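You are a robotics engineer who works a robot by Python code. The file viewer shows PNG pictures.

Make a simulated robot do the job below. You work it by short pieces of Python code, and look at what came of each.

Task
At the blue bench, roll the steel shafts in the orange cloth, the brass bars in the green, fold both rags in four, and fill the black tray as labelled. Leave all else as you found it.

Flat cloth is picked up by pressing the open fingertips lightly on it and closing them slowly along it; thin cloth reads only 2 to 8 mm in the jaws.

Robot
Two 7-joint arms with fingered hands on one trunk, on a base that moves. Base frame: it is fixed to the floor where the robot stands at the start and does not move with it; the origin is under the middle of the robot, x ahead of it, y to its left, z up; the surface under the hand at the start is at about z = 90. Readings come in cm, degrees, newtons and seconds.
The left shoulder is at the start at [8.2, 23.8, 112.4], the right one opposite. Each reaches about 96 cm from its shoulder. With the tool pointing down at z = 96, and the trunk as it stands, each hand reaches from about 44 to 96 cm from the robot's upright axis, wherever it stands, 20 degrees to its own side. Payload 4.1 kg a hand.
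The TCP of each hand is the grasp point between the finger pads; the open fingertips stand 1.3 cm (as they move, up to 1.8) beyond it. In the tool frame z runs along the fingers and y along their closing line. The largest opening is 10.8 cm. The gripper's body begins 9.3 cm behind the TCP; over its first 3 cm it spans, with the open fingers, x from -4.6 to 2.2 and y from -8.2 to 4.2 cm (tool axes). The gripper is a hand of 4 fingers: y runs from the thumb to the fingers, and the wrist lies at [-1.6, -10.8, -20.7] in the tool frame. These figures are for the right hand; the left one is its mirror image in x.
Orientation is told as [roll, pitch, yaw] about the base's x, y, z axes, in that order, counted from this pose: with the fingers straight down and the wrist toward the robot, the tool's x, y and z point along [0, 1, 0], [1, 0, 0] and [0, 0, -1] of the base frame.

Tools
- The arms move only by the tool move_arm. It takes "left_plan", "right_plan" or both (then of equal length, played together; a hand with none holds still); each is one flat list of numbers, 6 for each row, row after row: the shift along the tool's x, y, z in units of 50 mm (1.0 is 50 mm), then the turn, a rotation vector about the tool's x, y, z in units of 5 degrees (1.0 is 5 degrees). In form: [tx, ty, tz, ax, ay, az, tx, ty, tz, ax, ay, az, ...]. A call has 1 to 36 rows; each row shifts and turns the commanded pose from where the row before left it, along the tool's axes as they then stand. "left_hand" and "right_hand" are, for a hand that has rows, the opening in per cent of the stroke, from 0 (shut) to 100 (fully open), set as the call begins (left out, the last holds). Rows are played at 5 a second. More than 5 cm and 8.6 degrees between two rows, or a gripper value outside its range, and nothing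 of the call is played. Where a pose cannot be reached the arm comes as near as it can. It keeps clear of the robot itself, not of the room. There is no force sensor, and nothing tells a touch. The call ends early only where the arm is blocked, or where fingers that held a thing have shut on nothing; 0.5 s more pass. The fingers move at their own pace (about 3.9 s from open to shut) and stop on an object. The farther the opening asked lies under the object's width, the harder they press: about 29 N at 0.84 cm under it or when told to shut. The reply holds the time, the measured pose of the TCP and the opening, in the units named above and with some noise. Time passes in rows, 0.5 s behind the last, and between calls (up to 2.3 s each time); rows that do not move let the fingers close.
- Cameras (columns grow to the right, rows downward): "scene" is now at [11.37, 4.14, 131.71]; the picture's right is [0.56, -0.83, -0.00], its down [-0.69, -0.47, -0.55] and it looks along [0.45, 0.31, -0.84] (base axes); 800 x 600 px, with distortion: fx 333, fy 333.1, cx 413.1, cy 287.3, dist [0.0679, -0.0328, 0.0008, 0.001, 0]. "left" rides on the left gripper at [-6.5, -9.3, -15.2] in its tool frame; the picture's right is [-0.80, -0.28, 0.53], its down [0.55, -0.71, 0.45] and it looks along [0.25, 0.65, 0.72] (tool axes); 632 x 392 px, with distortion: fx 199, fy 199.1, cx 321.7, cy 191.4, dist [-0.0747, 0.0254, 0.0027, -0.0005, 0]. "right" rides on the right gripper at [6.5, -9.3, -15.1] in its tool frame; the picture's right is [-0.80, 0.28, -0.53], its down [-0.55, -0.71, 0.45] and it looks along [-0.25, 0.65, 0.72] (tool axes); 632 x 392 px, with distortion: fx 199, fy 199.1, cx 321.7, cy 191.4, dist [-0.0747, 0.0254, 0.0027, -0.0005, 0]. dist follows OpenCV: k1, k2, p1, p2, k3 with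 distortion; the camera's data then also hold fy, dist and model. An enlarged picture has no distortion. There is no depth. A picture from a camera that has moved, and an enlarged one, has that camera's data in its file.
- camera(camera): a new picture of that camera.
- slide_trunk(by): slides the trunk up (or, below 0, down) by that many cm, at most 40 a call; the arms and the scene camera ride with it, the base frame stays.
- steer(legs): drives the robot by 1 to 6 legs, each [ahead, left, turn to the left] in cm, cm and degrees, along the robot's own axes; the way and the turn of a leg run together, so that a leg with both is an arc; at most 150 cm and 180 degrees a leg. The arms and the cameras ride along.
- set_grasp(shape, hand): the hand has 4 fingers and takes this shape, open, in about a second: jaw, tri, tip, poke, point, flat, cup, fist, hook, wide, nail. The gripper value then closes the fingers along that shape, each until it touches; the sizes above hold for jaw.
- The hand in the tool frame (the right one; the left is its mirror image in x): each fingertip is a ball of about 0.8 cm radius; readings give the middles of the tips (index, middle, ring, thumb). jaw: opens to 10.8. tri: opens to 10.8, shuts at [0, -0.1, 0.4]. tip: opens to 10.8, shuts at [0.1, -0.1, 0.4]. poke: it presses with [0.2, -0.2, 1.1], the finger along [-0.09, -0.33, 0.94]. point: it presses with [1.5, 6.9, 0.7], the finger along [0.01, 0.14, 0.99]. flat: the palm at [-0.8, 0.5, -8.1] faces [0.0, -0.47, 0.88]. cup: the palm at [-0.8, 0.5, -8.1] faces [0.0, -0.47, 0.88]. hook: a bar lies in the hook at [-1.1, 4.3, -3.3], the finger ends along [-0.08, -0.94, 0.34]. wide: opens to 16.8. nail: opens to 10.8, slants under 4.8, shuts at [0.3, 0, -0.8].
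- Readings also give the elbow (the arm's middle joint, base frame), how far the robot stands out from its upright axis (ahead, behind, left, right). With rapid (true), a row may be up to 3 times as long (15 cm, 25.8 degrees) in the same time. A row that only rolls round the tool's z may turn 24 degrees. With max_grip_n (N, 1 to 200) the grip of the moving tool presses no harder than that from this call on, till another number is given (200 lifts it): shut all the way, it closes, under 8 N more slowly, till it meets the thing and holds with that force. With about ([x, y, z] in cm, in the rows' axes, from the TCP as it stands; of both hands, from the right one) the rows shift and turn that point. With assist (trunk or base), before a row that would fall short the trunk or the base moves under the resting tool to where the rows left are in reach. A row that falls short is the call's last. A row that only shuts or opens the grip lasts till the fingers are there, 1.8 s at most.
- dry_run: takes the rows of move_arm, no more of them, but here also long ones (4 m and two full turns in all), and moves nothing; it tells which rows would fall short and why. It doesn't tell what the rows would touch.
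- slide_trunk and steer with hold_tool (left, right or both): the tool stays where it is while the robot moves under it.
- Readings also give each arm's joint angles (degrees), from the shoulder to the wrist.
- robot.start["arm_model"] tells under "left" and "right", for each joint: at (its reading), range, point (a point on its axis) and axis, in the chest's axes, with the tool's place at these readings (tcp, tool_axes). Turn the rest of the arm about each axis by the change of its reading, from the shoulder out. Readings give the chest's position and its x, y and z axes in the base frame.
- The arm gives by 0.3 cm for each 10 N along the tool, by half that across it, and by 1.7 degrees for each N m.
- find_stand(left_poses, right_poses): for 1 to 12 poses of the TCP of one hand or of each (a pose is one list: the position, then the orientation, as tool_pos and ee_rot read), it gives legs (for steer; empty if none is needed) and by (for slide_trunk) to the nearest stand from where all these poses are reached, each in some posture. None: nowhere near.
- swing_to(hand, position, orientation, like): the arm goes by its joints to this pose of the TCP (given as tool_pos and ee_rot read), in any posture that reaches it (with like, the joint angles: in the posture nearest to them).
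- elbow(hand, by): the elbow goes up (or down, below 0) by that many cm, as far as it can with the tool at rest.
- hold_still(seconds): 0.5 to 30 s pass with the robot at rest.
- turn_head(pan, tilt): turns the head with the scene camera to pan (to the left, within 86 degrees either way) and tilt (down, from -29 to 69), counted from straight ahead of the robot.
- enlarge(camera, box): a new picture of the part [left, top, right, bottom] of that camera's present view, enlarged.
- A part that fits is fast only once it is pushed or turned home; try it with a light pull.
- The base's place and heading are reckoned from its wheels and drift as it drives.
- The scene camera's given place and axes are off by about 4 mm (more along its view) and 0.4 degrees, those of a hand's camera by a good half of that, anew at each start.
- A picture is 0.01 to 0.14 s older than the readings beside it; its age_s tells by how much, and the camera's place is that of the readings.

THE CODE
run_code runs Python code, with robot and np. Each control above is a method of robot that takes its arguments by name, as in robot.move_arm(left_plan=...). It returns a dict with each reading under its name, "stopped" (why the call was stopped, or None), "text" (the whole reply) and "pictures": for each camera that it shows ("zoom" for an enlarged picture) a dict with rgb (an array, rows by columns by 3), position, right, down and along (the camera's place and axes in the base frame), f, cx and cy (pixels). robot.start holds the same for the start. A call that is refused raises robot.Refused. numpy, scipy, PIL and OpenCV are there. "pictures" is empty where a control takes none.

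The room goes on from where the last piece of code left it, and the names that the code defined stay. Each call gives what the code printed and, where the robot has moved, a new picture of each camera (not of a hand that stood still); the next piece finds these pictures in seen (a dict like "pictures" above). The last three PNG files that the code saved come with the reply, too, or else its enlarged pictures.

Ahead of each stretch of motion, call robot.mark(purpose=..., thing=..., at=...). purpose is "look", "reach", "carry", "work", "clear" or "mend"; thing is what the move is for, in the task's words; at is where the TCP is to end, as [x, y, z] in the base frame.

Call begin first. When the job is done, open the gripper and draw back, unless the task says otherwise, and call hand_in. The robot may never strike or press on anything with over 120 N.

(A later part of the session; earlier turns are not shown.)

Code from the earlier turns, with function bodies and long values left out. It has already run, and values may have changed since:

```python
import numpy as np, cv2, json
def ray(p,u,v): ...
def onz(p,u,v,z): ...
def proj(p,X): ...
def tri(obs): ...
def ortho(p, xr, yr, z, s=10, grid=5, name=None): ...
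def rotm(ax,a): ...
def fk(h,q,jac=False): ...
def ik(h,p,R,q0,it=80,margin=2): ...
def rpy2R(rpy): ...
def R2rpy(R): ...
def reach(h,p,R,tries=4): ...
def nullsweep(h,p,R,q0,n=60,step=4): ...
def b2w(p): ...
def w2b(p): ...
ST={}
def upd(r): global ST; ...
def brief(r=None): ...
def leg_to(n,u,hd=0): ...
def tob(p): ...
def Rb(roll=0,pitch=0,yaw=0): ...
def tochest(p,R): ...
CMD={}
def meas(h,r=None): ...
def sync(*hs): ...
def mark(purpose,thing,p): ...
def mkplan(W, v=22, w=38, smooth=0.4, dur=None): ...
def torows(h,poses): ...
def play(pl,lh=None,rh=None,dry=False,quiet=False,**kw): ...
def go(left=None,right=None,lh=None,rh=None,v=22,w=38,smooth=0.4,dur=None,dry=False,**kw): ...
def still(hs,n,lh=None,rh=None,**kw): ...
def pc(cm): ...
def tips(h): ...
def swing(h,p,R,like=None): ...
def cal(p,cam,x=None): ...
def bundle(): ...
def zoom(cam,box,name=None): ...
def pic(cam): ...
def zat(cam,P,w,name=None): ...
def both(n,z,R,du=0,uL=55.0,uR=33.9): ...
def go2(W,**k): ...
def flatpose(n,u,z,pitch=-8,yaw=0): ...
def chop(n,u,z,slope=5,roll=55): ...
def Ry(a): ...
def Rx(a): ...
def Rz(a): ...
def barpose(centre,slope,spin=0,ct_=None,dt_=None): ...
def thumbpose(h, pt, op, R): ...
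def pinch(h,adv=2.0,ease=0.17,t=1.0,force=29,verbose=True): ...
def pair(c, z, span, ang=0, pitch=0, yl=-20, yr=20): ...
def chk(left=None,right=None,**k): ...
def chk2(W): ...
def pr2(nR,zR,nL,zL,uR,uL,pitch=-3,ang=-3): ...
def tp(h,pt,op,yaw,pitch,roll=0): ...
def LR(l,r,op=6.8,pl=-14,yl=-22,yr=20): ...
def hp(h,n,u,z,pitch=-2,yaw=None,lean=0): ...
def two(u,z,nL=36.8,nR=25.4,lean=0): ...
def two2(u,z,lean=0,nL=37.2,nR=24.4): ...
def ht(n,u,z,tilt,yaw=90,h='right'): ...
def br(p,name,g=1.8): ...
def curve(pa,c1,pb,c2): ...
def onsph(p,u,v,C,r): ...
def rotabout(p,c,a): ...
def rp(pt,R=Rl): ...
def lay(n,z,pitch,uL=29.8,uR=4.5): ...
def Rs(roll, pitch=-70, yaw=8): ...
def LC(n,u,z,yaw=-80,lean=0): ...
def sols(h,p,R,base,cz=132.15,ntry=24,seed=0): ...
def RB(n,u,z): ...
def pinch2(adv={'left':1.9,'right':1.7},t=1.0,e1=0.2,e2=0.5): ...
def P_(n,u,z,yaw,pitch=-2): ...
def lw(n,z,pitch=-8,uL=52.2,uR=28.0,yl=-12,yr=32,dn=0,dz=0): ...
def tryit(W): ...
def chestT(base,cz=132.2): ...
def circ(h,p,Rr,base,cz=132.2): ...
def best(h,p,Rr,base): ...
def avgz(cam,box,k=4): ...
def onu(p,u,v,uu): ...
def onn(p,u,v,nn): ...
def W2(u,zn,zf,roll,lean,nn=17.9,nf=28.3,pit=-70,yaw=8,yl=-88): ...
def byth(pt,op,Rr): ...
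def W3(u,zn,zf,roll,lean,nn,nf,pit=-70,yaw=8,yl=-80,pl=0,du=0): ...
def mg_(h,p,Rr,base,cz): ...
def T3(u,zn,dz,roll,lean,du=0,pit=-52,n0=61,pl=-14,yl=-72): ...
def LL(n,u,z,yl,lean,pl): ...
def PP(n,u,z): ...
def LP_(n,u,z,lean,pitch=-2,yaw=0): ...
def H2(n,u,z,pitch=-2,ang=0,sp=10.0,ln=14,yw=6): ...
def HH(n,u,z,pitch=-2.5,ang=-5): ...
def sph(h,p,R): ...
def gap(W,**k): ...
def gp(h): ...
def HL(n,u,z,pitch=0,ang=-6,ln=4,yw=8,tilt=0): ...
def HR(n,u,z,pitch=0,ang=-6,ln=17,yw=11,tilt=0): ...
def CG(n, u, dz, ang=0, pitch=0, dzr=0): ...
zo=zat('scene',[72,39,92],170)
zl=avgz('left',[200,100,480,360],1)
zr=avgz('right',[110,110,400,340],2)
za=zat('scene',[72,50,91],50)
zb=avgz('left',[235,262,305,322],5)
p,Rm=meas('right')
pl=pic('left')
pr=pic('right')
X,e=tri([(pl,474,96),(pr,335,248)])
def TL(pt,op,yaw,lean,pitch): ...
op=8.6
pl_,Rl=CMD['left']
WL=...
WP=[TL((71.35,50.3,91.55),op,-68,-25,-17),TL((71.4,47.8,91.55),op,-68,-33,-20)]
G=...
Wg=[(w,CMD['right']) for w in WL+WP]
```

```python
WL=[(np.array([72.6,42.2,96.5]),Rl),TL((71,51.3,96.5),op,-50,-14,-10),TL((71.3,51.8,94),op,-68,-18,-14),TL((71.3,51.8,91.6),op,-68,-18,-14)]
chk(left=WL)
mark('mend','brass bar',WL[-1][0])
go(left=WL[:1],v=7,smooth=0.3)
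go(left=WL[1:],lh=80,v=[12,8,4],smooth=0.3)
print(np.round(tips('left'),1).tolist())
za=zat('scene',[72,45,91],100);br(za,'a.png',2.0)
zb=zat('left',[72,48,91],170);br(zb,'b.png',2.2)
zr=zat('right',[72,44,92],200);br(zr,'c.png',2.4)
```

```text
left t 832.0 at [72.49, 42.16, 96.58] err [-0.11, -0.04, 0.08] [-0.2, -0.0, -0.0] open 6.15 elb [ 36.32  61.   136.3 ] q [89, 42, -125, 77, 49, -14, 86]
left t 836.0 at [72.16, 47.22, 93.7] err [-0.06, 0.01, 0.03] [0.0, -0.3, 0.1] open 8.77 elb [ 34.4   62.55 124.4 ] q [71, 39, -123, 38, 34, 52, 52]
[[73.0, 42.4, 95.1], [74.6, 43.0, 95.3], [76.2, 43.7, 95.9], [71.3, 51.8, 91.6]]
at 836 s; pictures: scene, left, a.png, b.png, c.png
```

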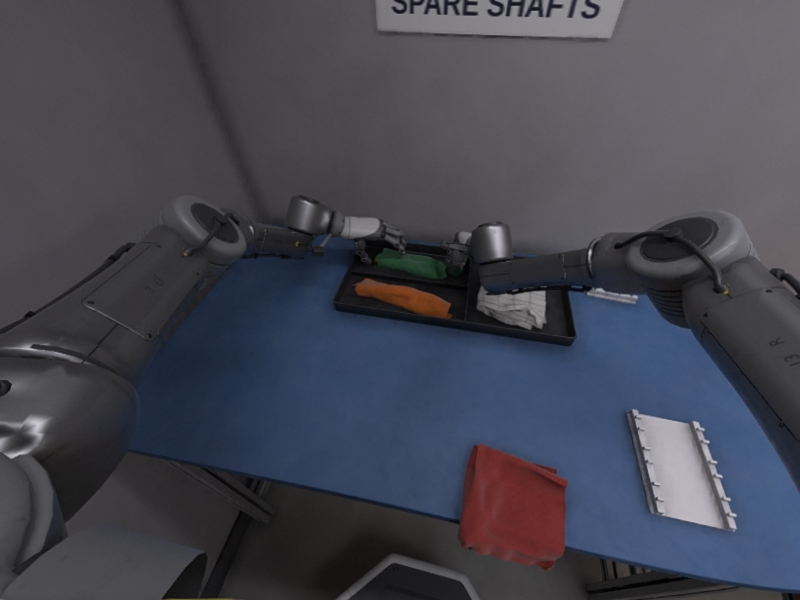

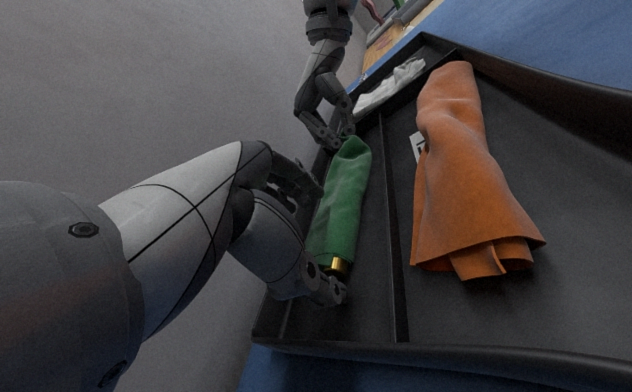

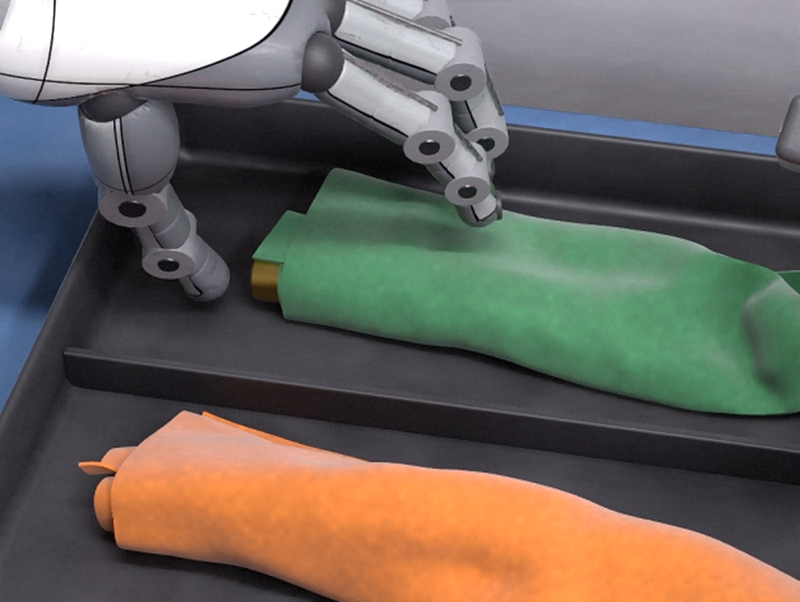

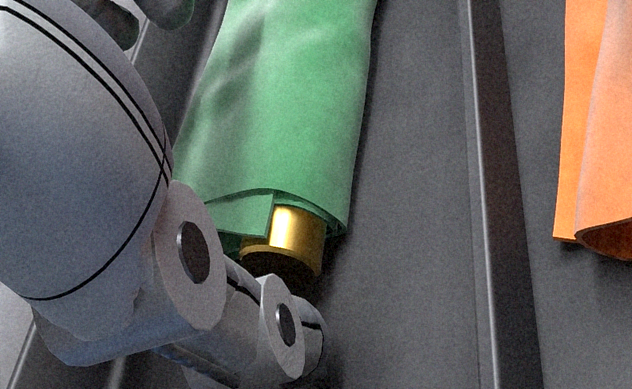

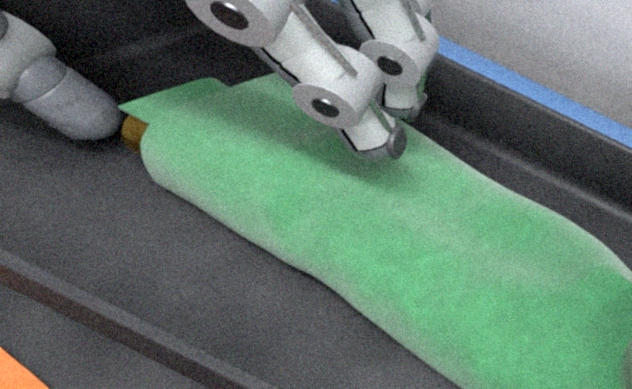

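```python
F,e=tri([(zb,281,266),(za,254,282),(zr,126,132)]);print(F,e,onu(zb,281,266,50.1))
nn=float(np.clip(F[0],70.8,71.8))
WP=[TL((nn,50.3,91.55),op,-68,-25,-17),TL((nn-0.05,47.7,91.55),op,-68,-34,-20)]
chk(left=WP)
mark('mend','brass bar',WP[-1][0])
go(left=WP,v=2.5,w=12,smooth=0.3)
print(np.round(tips('left'),1).tolist())
za=zat('scene',[72,42,91],130);br(za,'a.png',2.0)
zb=zat('left',[72,46,91],170);br(zb,'b.png',2.2)
```

```text
[71.46 50.33 91.62] [0.48, 0.35, 0.27] [72.5 50.1 91.2]
left t 838.8 at [71.81, 43.89, 94.76] err [0.12, 0.11, -0.07] [0.2, 0.0, 0.1] open 8.47 elb [ 33.85  57.48 117.8 ] q [65, 28, -139, 19, 62, 74, 47]
[[72.1, 39.6, 97.4], [73.7, 40.1, 97.7], [75.3, 40.8, 98.2], [71.5, 47.9, 91.6]]
at 839 s; pictures: scene, left, a.png, b.png
```

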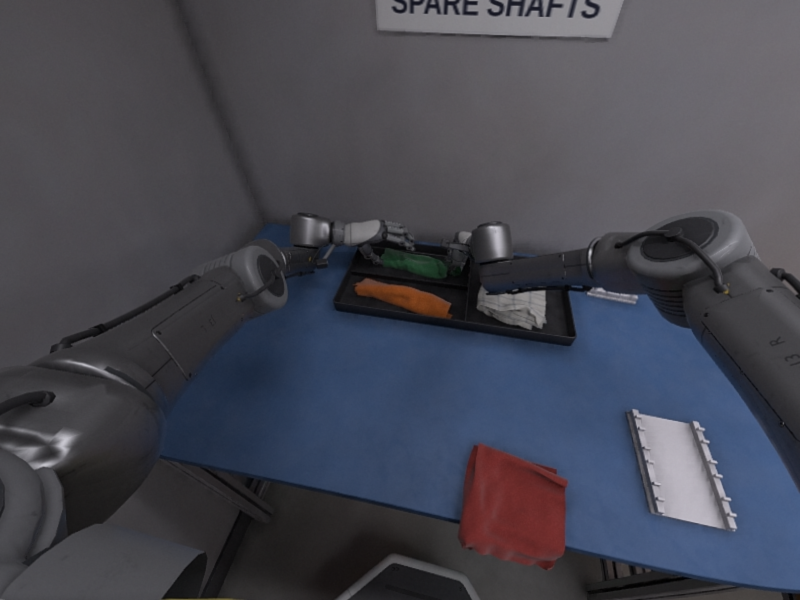

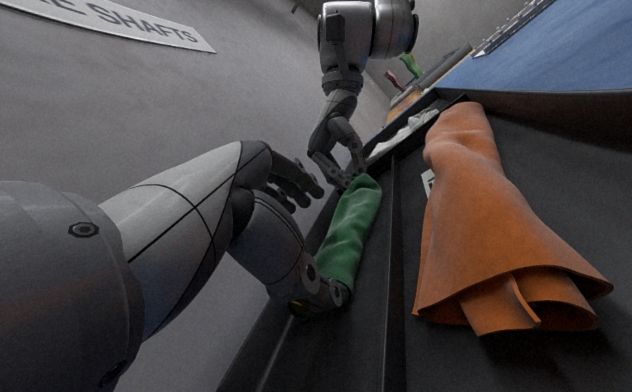

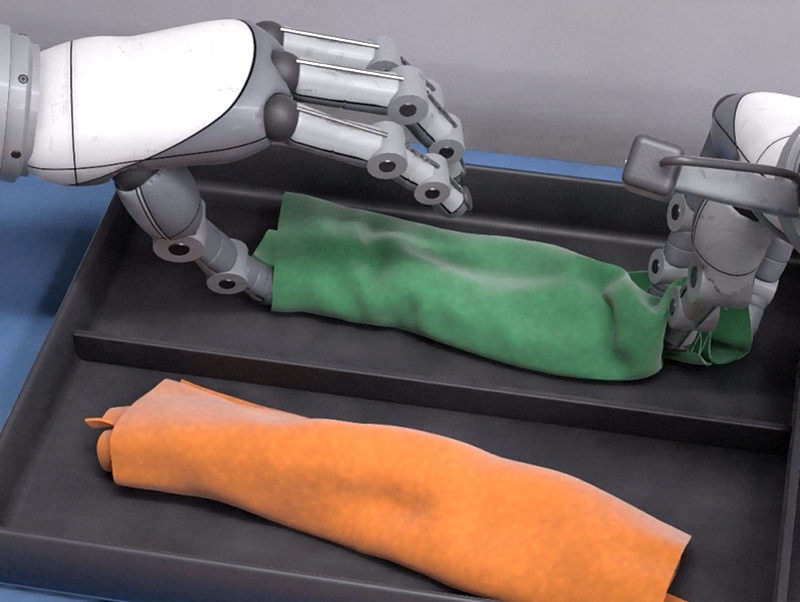

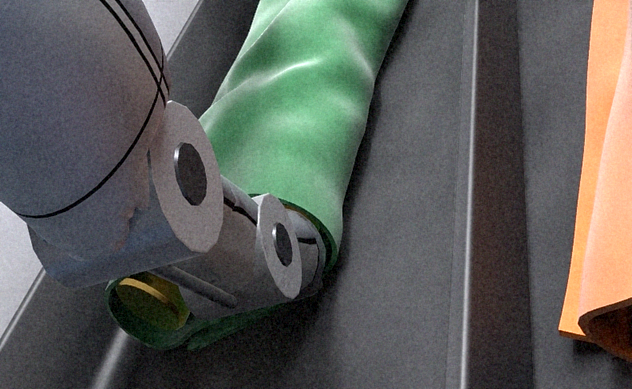

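```python
print('outer edge',onz(za,273,310,90.8),onz(za,286,193,93),'far bar',onu(zb,150,305,48),onu(zb,150,305,49),onz(zb,150,305,91.4))
WP=[TL((71.4,49.9,91.7),op,-68,-27,-17),TL((72.4,51.6,91.8),op,-68,-20,-14)]
chk(left=WP)
go(left=WP,v=4,w=20,smooth=0.3)
za=zat('scene',[72,42,91],130);br(za,'a.png',2.0)
zb=avgz('left',[270,220,400,320],4);br(zb,'b.png',2.6)
zr=zat('right',[72,46,92],140);br(zr,'c.png',2.4)
```

```text
outer edge [70.47 47.41 90.8 ] [75.99 48.14 93.  ] far bar [77.3 48.  91.1] [75.4 49.  92. ] [76.66 48.32 91.4 ]
left t 840.9 at [73.42, 47.12, 93.93] err [0.14, 0.05, -0.09] [0.1, 0.1, 0.1] open 8.57 elb [ 34.63  58.28 120.1 ] q [68, 30, -138, 19, 47, 65, 57]
at 841 s; pictures: scene, left, a.png, b.png, c.png
```

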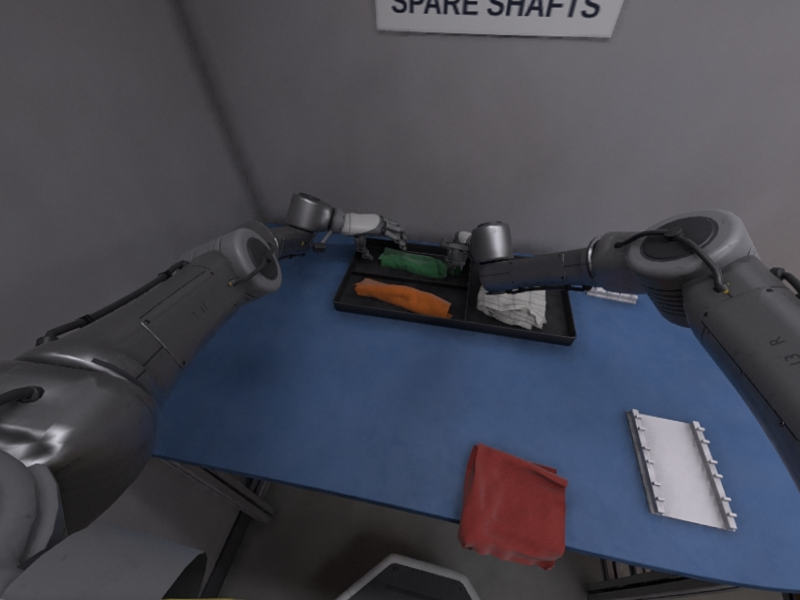

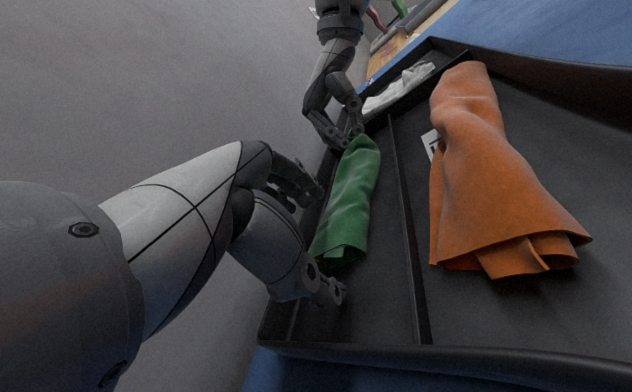

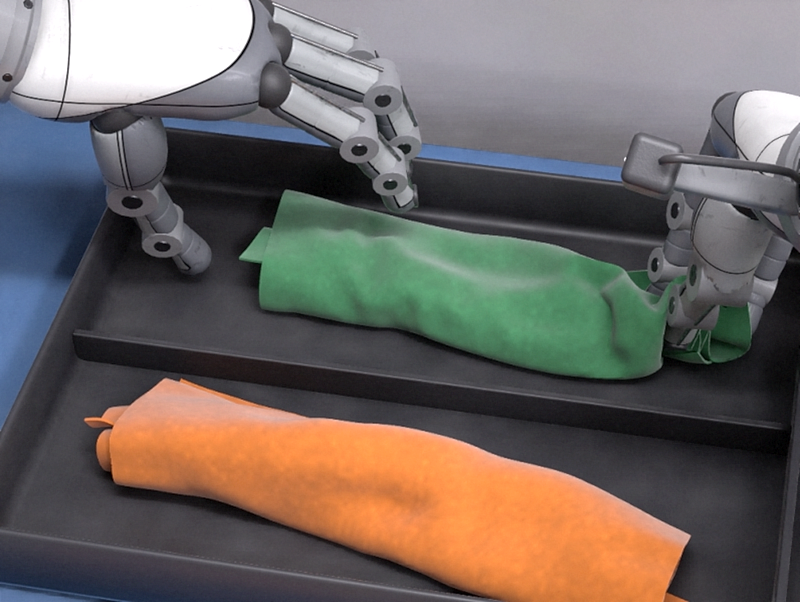

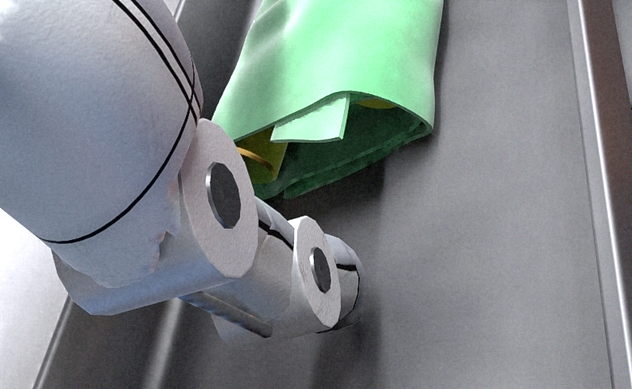

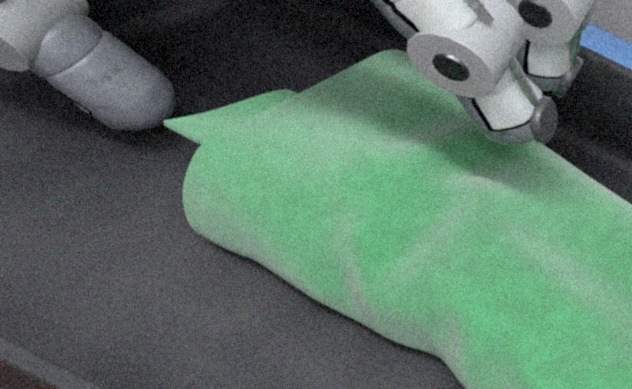

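```python
print(onz(zb,262,165,91.6),onz(zb,283,150,91.5),onz(zb,270,183,90.7),'near bar',onz(zb,378,104,90.7))
WP=[TL((75.6,50.6,91.7),op,-63,-23,-24),TL((75.55,49.2,91.6),op,-62,-28,-26),TL((75.3,47.0,91.6),op,-62,-33,-27)]
for w in WP: print(np.round(G@w[1].T+w[0],1).tolist())
chk(left=WP)
```

```text
[75.69 48.66 91.6 ] [75.12 48.3  91.5 ] [76.28 48.57 90.7 ] near bar [72.8  47.08 90.7 ]
[[75.6, 50.6, 91.7], [74.5, 52.0, 93.2], [73.0, 53.2, 96.5], [77.1, 41.6, 96.4], [78.8, 42.4, 96.7], [80.3, 43.3, 97.5], [61.4, 58.2, 101.4], [67.1, 63.9, 106.7]]
[[75.6, 49.2, 91.6], [74.5, 50.8, 92.9], [72.9, 52.2, 96.1], [76.7, 40.6, 97.1], [78.5, 41.4, 97.4], [79.9, 42.3, 98.1], [61.3, 57.9, 100.3], [67.0, 63.9, 105.1]]
[[75.3, 47.0, 91.6], [74.3, 48.7, 92.8], [72.7, 50.5, 95.8], [76.1, 38.9, 97.8], [77.8, 39.6, 98.1], [79.3, 40.5, 98.7], [61.3, 56.9, 99.3], [67.1, 63.1, 103.8]]
left hand would fall short: row 2, 3, 4 (row 2: joint 3 at its end (1 is at the shoulder); short by 0.8 cm and 2.0 degrees; the last pose is in reach with the trunk moved by -5.0 cm; with assist the robot looks for a place from which the rows are in reach)
left fingertips at the last pose, as now bent (base frame): [[60.8, 60.0, 97.8], [62.2, 61.1, 98.1], [63.3, 62.4, 98.8], [57.6, 67.4, 91.6]]
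Traceback (most recent call last):
  File "code311", line 4, in <module>
    chk(left=WP)
    ~~~^^^^^^^^^
  File "code97", line 6, in chk
    if 'every row is in reach' not in r['text']: print(r['text']);raise RuntimeError('not in reach')
                                                                  ^^^^^^^^^^^^^^^^^^^^^^^^^^^^^^^^^^
RuntimeError: not in reach
at 841 s; pictures: scene
```

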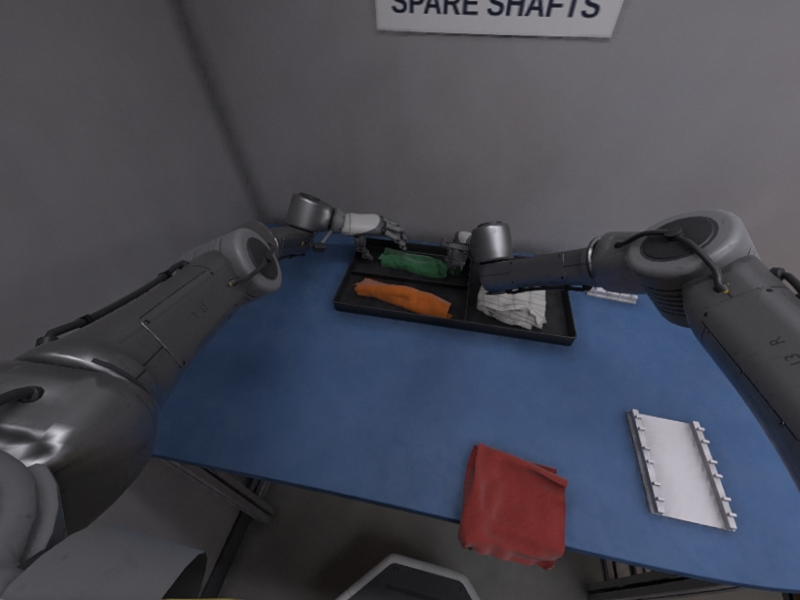

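```python
WP=[TL((75.3,50.8,91.7),op,-52,-21,-20),TL((75.4,49.2,91.6),op,-48,-26,-24),TL((75.1,47.0,91.6),op,-47,-32,-25)]
for w in WP: print(np.round(G@w[1].T+w[0],1).tolist())
chk(left=WP)
mark('mend','brass bar',WP[-1][0])
go(left=WP,v=[6,3,2.5],w=25,smooth=0.3)
print(np.round(tips('left'),1).tolist())
za=zat('scene',[72,42,91],130);br(za,'a.png',2.0)
zb=avgz('left',[270,220,400,320],3);br(zb,'b.png',2.6)
```

```text
[[75.3, 50.8, 91.7], [74.2, 52.1, 93.3], [73.0, 53.1, 96.7], [79.0, 42.5, 96.3], [80.6, 43.5, 96.4], [82.0, 44.7, 96.9], [61.4, 56.3, 103.2], [66.7, 63.1, 107.4]]
[[75.4, 49.2, 91.6], [74.2, 50.6, 93.0], [72.8, 52.0, 96.3], [79.1, 41.5, 97.2], [80.7, 42.6, 97.2], [82.0, 43.9, 97.7], [60.9, 55.4, 101.9], [65.8, 62.8, 105.6]]
[[75.1, 47.0, 91.6], [73.9, 48.6, 92.9], [72.6, 50.3, 95.9], [78.6, 39.8, 98.0], [80.1, 40.9, 97.9], [81.5, 42.1, 98.2], [60.7, 54.7, 101.1], [65.8, 62.3, 104.0]]
left t 843.8 at [76.93, 43.8, 95.03] err [0.07, 0.12, -0.04] [0.4, 0.0, -0.1] open 8.94 elb [ 34.7   55.85 118.7 ] q [68, 26, -146, 22, 81, 62, 52]
[[78.7, 40.0, 97.9], [80.1, 41.0, 97.9], [81.5, 42.2, 98.2], [75.2, 47.2, 91.4]]
at 845 s; pictures: scene, left, a.png, b.png
```

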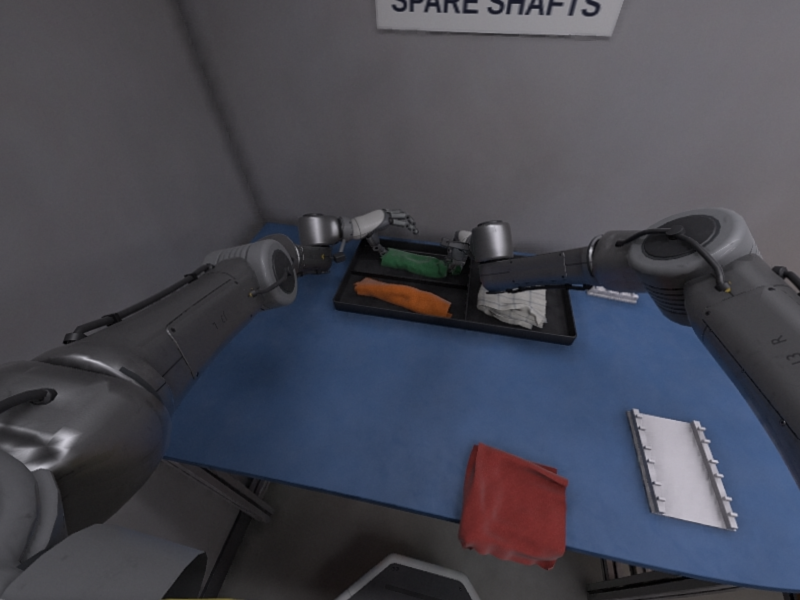

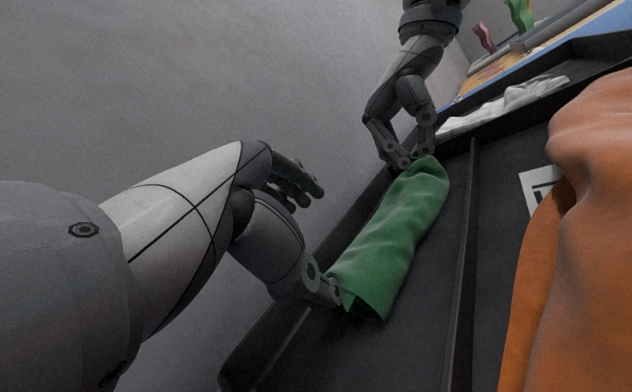

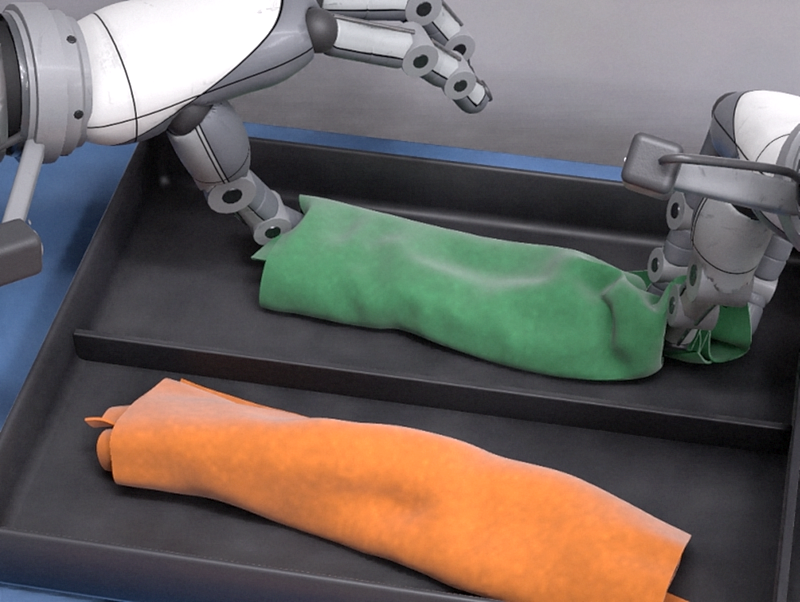

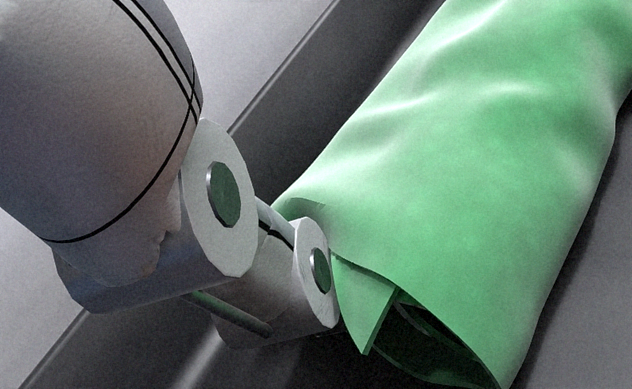

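```python
pr_,Rr=CMD['right']
WL=[TL((75.0,49.3,91.75),op,-48,-27,-24),TL((74.6,51.2,92.0),op,-52,-21,-20),TL((74.2,51.6,95),op,-58,-22,-18)]
WR=[(pr_+[0,0,0.0],Rr),(pr_+[0,0,0.1],Rr),(pr_+[-0.3,-0.3,5],Rr)]
chk(left=WL,right=WR)
mark('clear','green roll with the brass bars',WR[-1][0])
go(left=WL,right=WR,rh=42,dur=[0.8,0.8,0.8],smooth=0.3)
za=zat('scene',[68,40,91],170);br(za,'a.png',2.0)
zb=avgz('left',[250,200,420,340],4);br(zb,'b.png',2.6)
zr=zat('right',[70,36,92],300);br(zr,'c.png',2.4)
```

```text
left t 847.9 at [75.58, 47.42, 97.61] err [-0.13, -0.02, 0.04] [-0.2, 0.1, 0.0] open 8.57 elb [ 34.95  61.96 125.4 ] q [73, 39, -126, 38, 45, 51, 54]
right t 847.9 at [72.46, 29.0, 97.62] err [-0.04, 0.1, 0.02] [0.1, -0.2, 0.3] open 4.66 elb [ 38.7   -0.98 132.3 ] q [88, 22, -117, 68, 43, -24, 112]
at 848 s; pictures: scene, right, left, a.png, b.png, c.png
```

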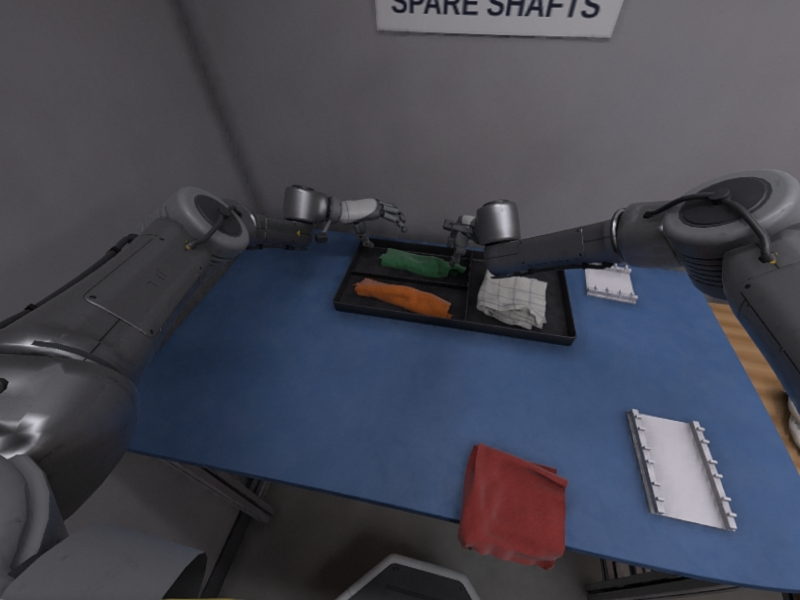

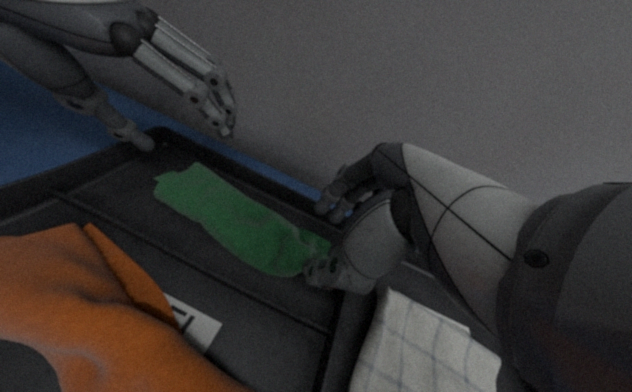

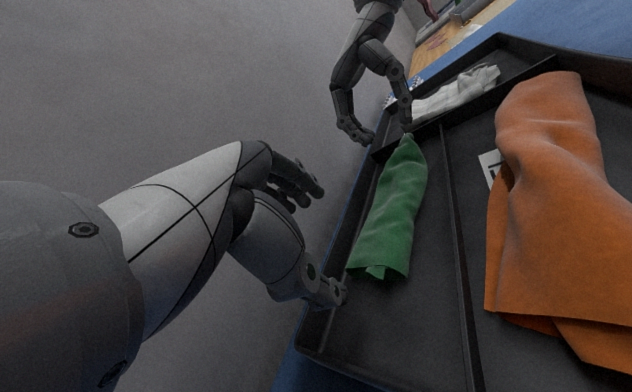

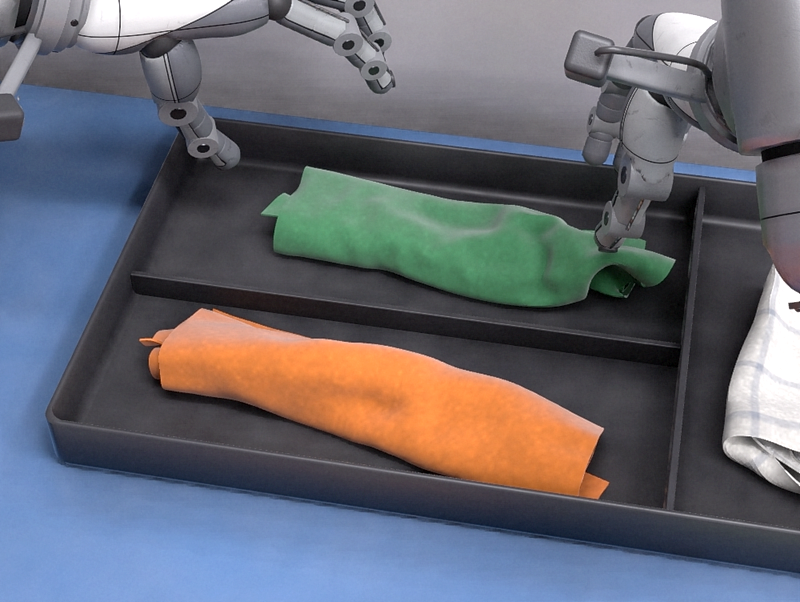

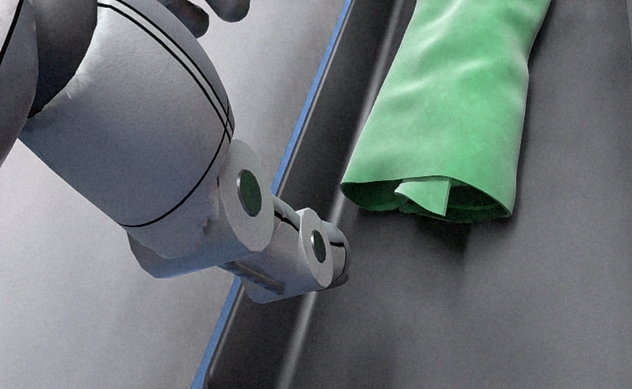

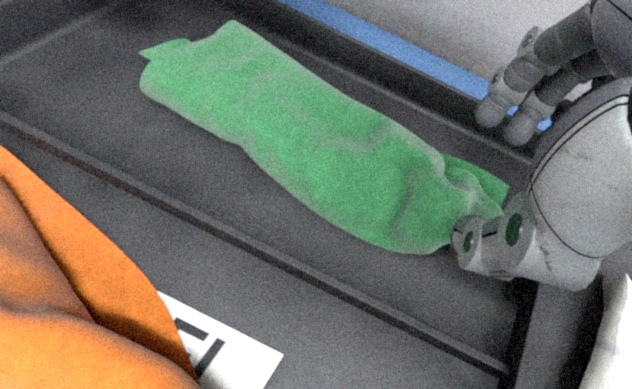

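```python
import inspect
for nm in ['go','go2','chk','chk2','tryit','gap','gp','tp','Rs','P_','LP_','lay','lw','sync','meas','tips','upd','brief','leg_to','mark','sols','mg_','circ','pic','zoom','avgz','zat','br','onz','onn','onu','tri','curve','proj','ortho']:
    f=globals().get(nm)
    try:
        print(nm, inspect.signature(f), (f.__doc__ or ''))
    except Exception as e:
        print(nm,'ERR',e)
brief()
```

```text
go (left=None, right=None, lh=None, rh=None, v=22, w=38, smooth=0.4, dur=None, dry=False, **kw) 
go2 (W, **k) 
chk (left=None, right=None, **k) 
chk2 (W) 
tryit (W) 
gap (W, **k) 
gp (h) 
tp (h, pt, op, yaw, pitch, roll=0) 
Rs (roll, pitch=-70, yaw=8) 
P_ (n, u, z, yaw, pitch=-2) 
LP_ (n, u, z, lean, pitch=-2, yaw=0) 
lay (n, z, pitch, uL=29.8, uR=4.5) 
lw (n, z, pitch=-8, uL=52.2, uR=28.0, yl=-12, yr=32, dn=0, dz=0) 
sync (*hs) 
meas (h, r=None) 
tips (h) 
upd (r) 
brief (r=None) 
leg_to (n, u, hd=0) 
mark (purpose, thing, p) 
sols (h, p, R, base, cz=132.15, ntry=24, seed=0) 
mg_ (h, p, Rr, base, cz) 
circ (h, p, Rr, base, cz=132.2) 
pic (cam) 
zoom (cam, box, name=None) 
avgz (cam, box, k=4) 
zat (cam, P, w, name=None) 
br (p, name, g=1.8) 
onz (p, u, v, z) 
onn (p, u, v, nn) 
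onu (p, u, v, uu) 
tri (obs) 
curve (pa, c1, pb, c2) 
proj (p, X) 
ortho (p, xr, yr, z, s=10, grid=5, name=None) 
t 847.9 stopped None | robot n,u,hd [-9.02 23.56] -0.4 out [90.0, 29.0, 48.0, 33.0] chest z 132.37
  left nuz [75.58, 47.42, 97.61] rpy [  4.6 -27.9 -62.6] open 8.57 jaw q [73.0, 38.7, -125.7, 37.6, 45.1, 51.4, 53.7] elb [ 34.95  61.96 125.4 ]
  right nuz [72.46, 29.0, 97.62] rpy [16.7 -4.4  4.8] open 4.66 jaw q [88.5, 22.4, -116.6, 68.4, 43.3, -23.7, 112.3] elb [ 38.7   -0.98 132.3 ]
at 848 s; pictures: none, as the robot has not moved
```

```python
p=pic('scene');br(p,'s.png',1.2)
p=pic('right');br(p,'r.png',1.5)
z=zat('scene',[20,12,90],260,'z.png')
print(ST.keys())
```

```text
dict_keys(['stopped', 'text', 'time', 'left_tool_pos', 'left_ee_rot', 'left_opening', 'left_shape', 'left_fingertips', 'left_joint angles', 'left_elbow', 'right_tool_pos', 'right_ee_rot', 'right_opening', 'right_shape', 'right_fingertips', 'right_joint angles', 'right_elbow', "left joints allow a turn about the tool's z of", "right joints allow a turn about the tool's z of", 'trunk travel left (down, up)', 'robot x, y, heading', 'stands out', 'chest position', 'chest axes', 'head pan, tilt', 'pictures'])
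at 848 s; pictures: s.png, r.png, z.png
```

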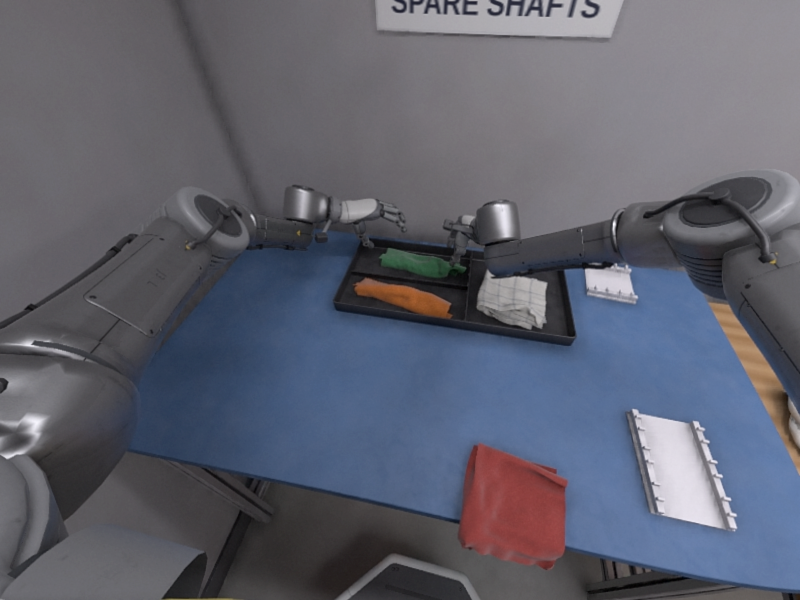

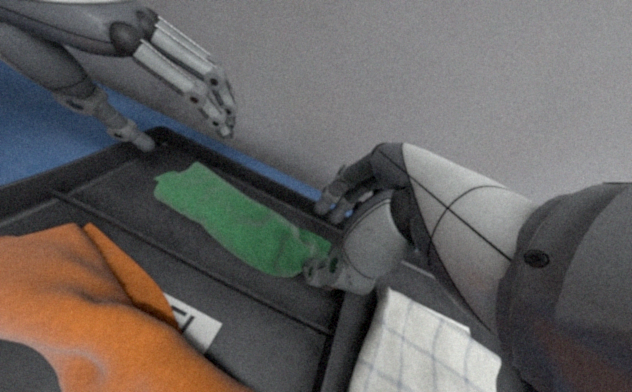

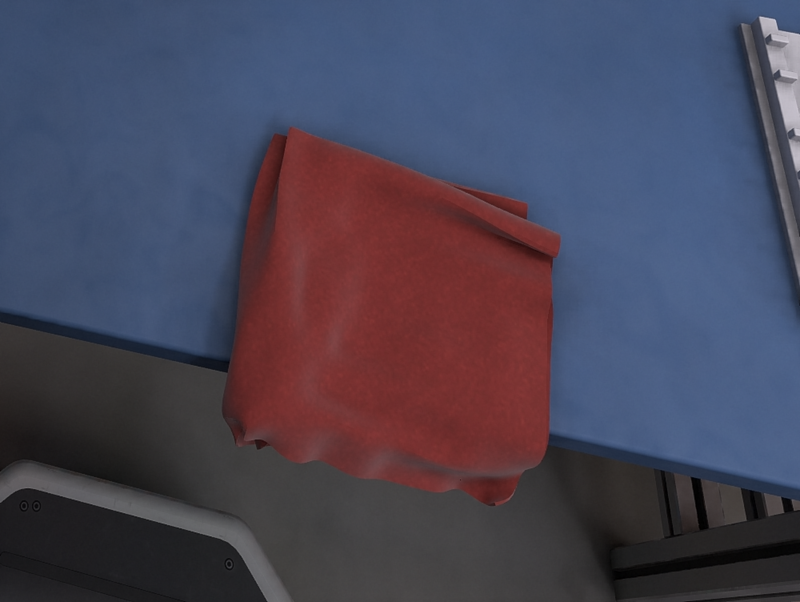

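```python
print(tips('right').round(1),tips('left').round(1))
z=zat('scene',[72,31,94],134);br(z,'z1.png',1.5)
z=zat('left',[72,31,94],150);br(z,'z2.png',1.6)
z=zat('right',[71,30,94],200);br(z,'z3.png',1.6)
```

```text
[[75.3 30.2 97.7]
 [75.5 28.4 97.1]
 [75.7 26.6 97. ]
 [69.4 28.5 97. ]] [[ 77.   42.9  99.6]
 [ 78.5  43.8  99.7]
 [ 80.1  44.8 100.2]
 [ 74.1  51.6  94.9]]
at 848 s; pictures: z1.png, z2.png, z3.png
```

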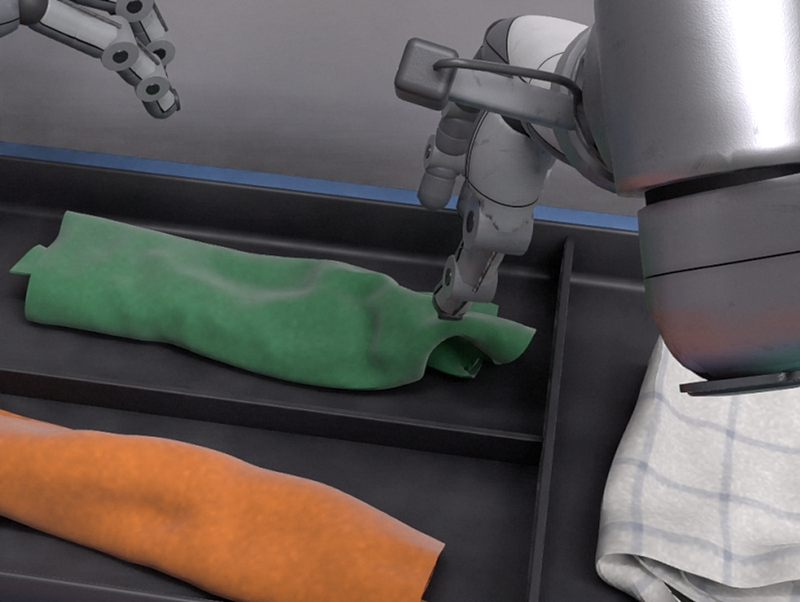

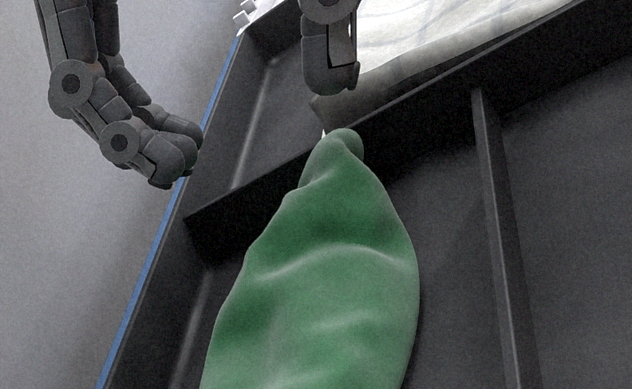

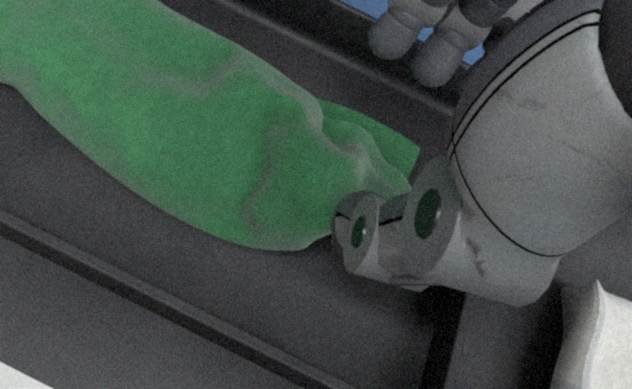

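```python
edge=17.3
for yw in (16,20,24):
    L=tp('left',(edge-1.1,17.3,88.8),7,-yw,-70);R=tp('right',(edge-1.1,9,88.8),7,yw,-70)
    A,ra=sph('left',*L);B,rb=sph('right',*R)
    print(yw,(np.linalg.norm(A[:,None]-B[None],axis=2)-ra[:,None]-rb[None]).min().round(1),L[0].round(1),R[0].round(1))
    for base in [(-43,12,0),(-38,13,0),(-46,13,0)]:
        print('  ',base,[mg_(h,*tp(h,pt,7,s*yw,-70),base,132.3) for h,s,uu in(('left',-1,17.3),('right',1,9)) for pt in [(edge-4.4,uu,84),(edge-1.1,uu,88.8)]])
```

```text
16 -0.1 [17.2 16.6 92.9] [17.2  9.7 92.9]
   (-43, 12, 0) [(33, 75), (37, 81), (34, 74), (38, 80)]
   (-38, 13, 0) [(38, 80), (42, 87), (37, 81), (42, 87)]
   (-46, 13, 0) [(31, 71), (35, 76), (30, 71), (34, 76)]
20 2.6 [17.2 16.5 92.9] [17.2  9.8 92.9]
   (-43, 12, 0) [(29, 75), (32, 81), (30, 75), (34, 80)]
   (-38, 13, 0) [(34, 81), (38, 87), (34, 81), (38, 87)]
   (-46, 13, 0) [(27, 71), (30, 76), (26, 71), (30, 76)]
24 4.2 [17.1 16.4 92.9] [17.1  9.9 92.9]
   (-43, 12, 0) [(25, 75), (28, 80), (26, 75), (29, 80)]
   (-38, 13, 0) [(30, 81), (34, 87), (30, 81), (34, 87)]
   (-46, 13, 0) [(23, 82), (25, 75), (23, 83), (25, 76)]
at 848 s; pictures: none, as the robot has not moved
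```

```python
sync()
pl,Rl=CMD['left'];pr,Rr_=CMD['right']
W=[((pl+[-0.5,0,5],Rl),(pr+[-0.5,0,5],Rr_)),
   (P_(62,39,106,-24,-30),P_(62,21,106,22,-30))]
print(gap(W));chk2(W)
robot.mark(purpose='clear',thing='green roll',at=[round(float(v),1) for v in b2w([62,21,106])])
go2(W,lh=68,rh=68,max_grip_n=29)
mark('reach','red rag',[32,10.4,106])
upd(robot.steer(legs=[leg_to(-39,13,0)]));sync();brief()
```

```text
[13.2 13.1 12.9 12.6 12.4 12.2 12.1 12.1]
left t 850.8 at [62.05, 38.89, 105.92] err [0.05, -0.11, -0.08] [0.3, -0.2, 0.0] open 7.28 elb [ 20.78  71.88 111.9 ] q [34, 47, -46, 112, 10, -44, 52]
right t 850.8 at [62.01, 21.08, 106.0] err [0.01, 0.08, 0.0] [-0.0, 0.3, -0.2] open 7.14 elb [ 35.05 -16.19 134.8 ] q [85, 46, -112, 106, -9, -50, 122]
t 853.5 stopped None | robot n,u,hd [-38.08  13.52] 0.3 out [77.0, 29.0, 56.0, 48.0] chest z 132.41
  left nuz [32.62, 28.76, 105.89] rpy [  0.3 -30.  -23.7] open 7.28 jaw q [34.2, 47.0, -46.1, 112.0, 10.0, -44.1, 52.1] elb [ -8.91  61.53 111.9 ]
  right nuz [32.7, 11.0, 105.96] rpy [  0.1 -29.7  22.1] open 7.14 jaw q [84.6, 45.9, -111.7, 106.1, -9.0, -50.4, 121.9] elb [  5.93 -26.41 134.8 ]
at 854 s; pictures: scene, right, left
```

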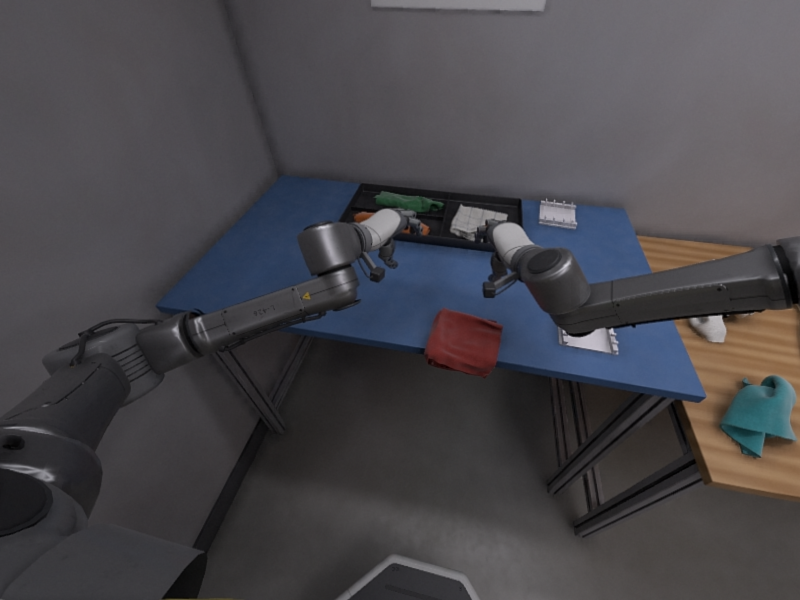

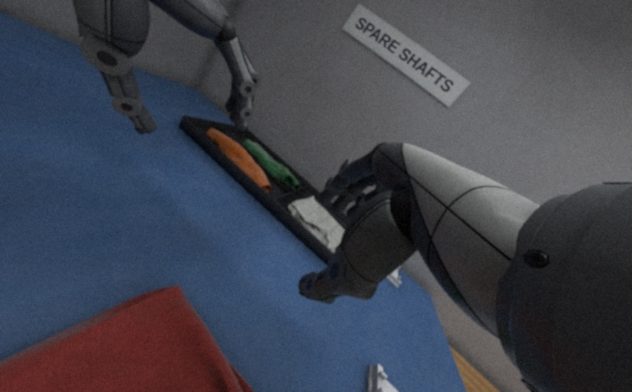

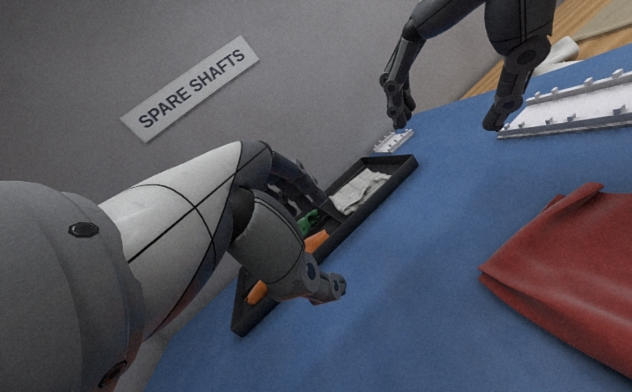

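```python
zs=zat('scene',[19,12,90],134,'z1.png');print(zs['position'],zs['f'])
p=pic('scene');zz=zat('scene',[22,12,90],200)
ortho(zz,(8,34),(-2,28),89.9,s=25,grid=2,name='o.png');
```

```text
[-24.1   14.95 153.64] 2005.1
at 854 s; pictures: z1.png, o.png
```

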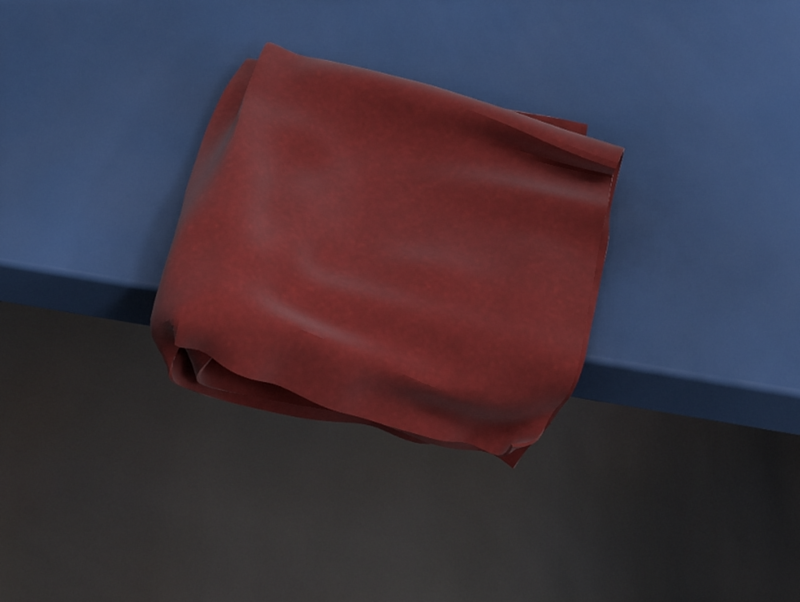

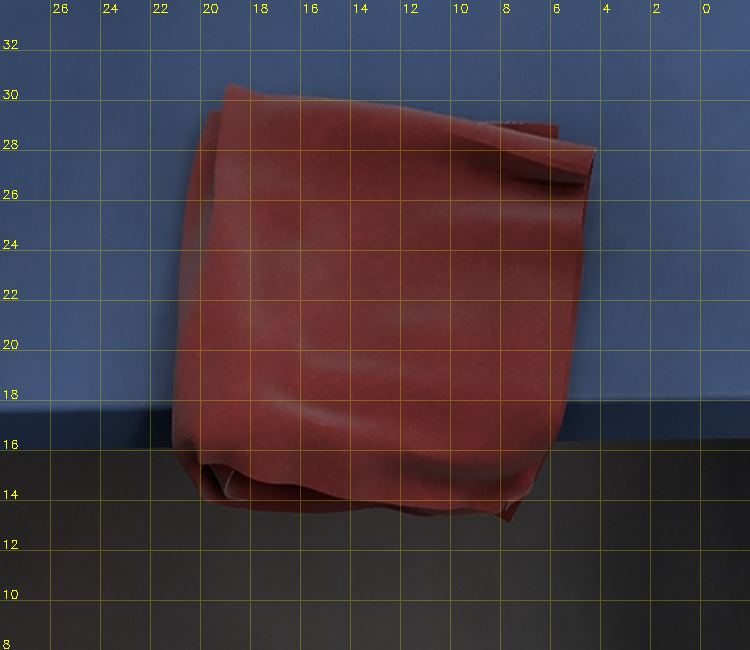

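```python
W=[(P_(13,20.5,101.5,-20,-64),P_(13,7.5,101.5,20,-64)),
   (tp('left',(8.6,18.2,92),7.2,-20,-70),tp('right',(8.6,8.3,92),7.2,20,-70)),
   (tp('left',(9.0,18.2,85.5),7.2,-20,-70),tp('right',(9.0,8.3,85.5),7.2,20,-70))]
print(gap(W));chk2(W)
mark('reach','red rag',W[-1][1][0])
go2(W)
print(tips('left').round(1),tips('right').round(1))
```

```text
[11.8 11.5 11.2 10.8 10.5  9.7  7.6  5.4  4.2  4.1  4.1]
left t 857.5 at [10.01, 17.45, 89.65] err [-0.0, 0.07, -0.02] [0.2, 0.0, 0.1] open 7.31 elb [-29.29  52.75  97.4 ] q [0, 28, -51, 91, -124, -46, 143]
right t 857.5 at [9.94, 9.06, 89.74] err [-0.07, -0.06, 0.07] [-0.1, 0.1, -0.1] open 7.14 elb [ -5.78 -25.97 107.1 ] q [41, 32, -114, 90, -76, -96, 134]
[[11.5 16.  93.7]
 [12.2 17.7 93.8]
 [12.4 19.6 93.9]
 [ 9.  18.3 85.4]] [[11.5 10.4 93.7]
 [12.1  8.7 93.7]
 [12.3  6.9 94. ]
 [ 9.   8.1 85.5]]
at 857 s; pictures: scene, right, left
```

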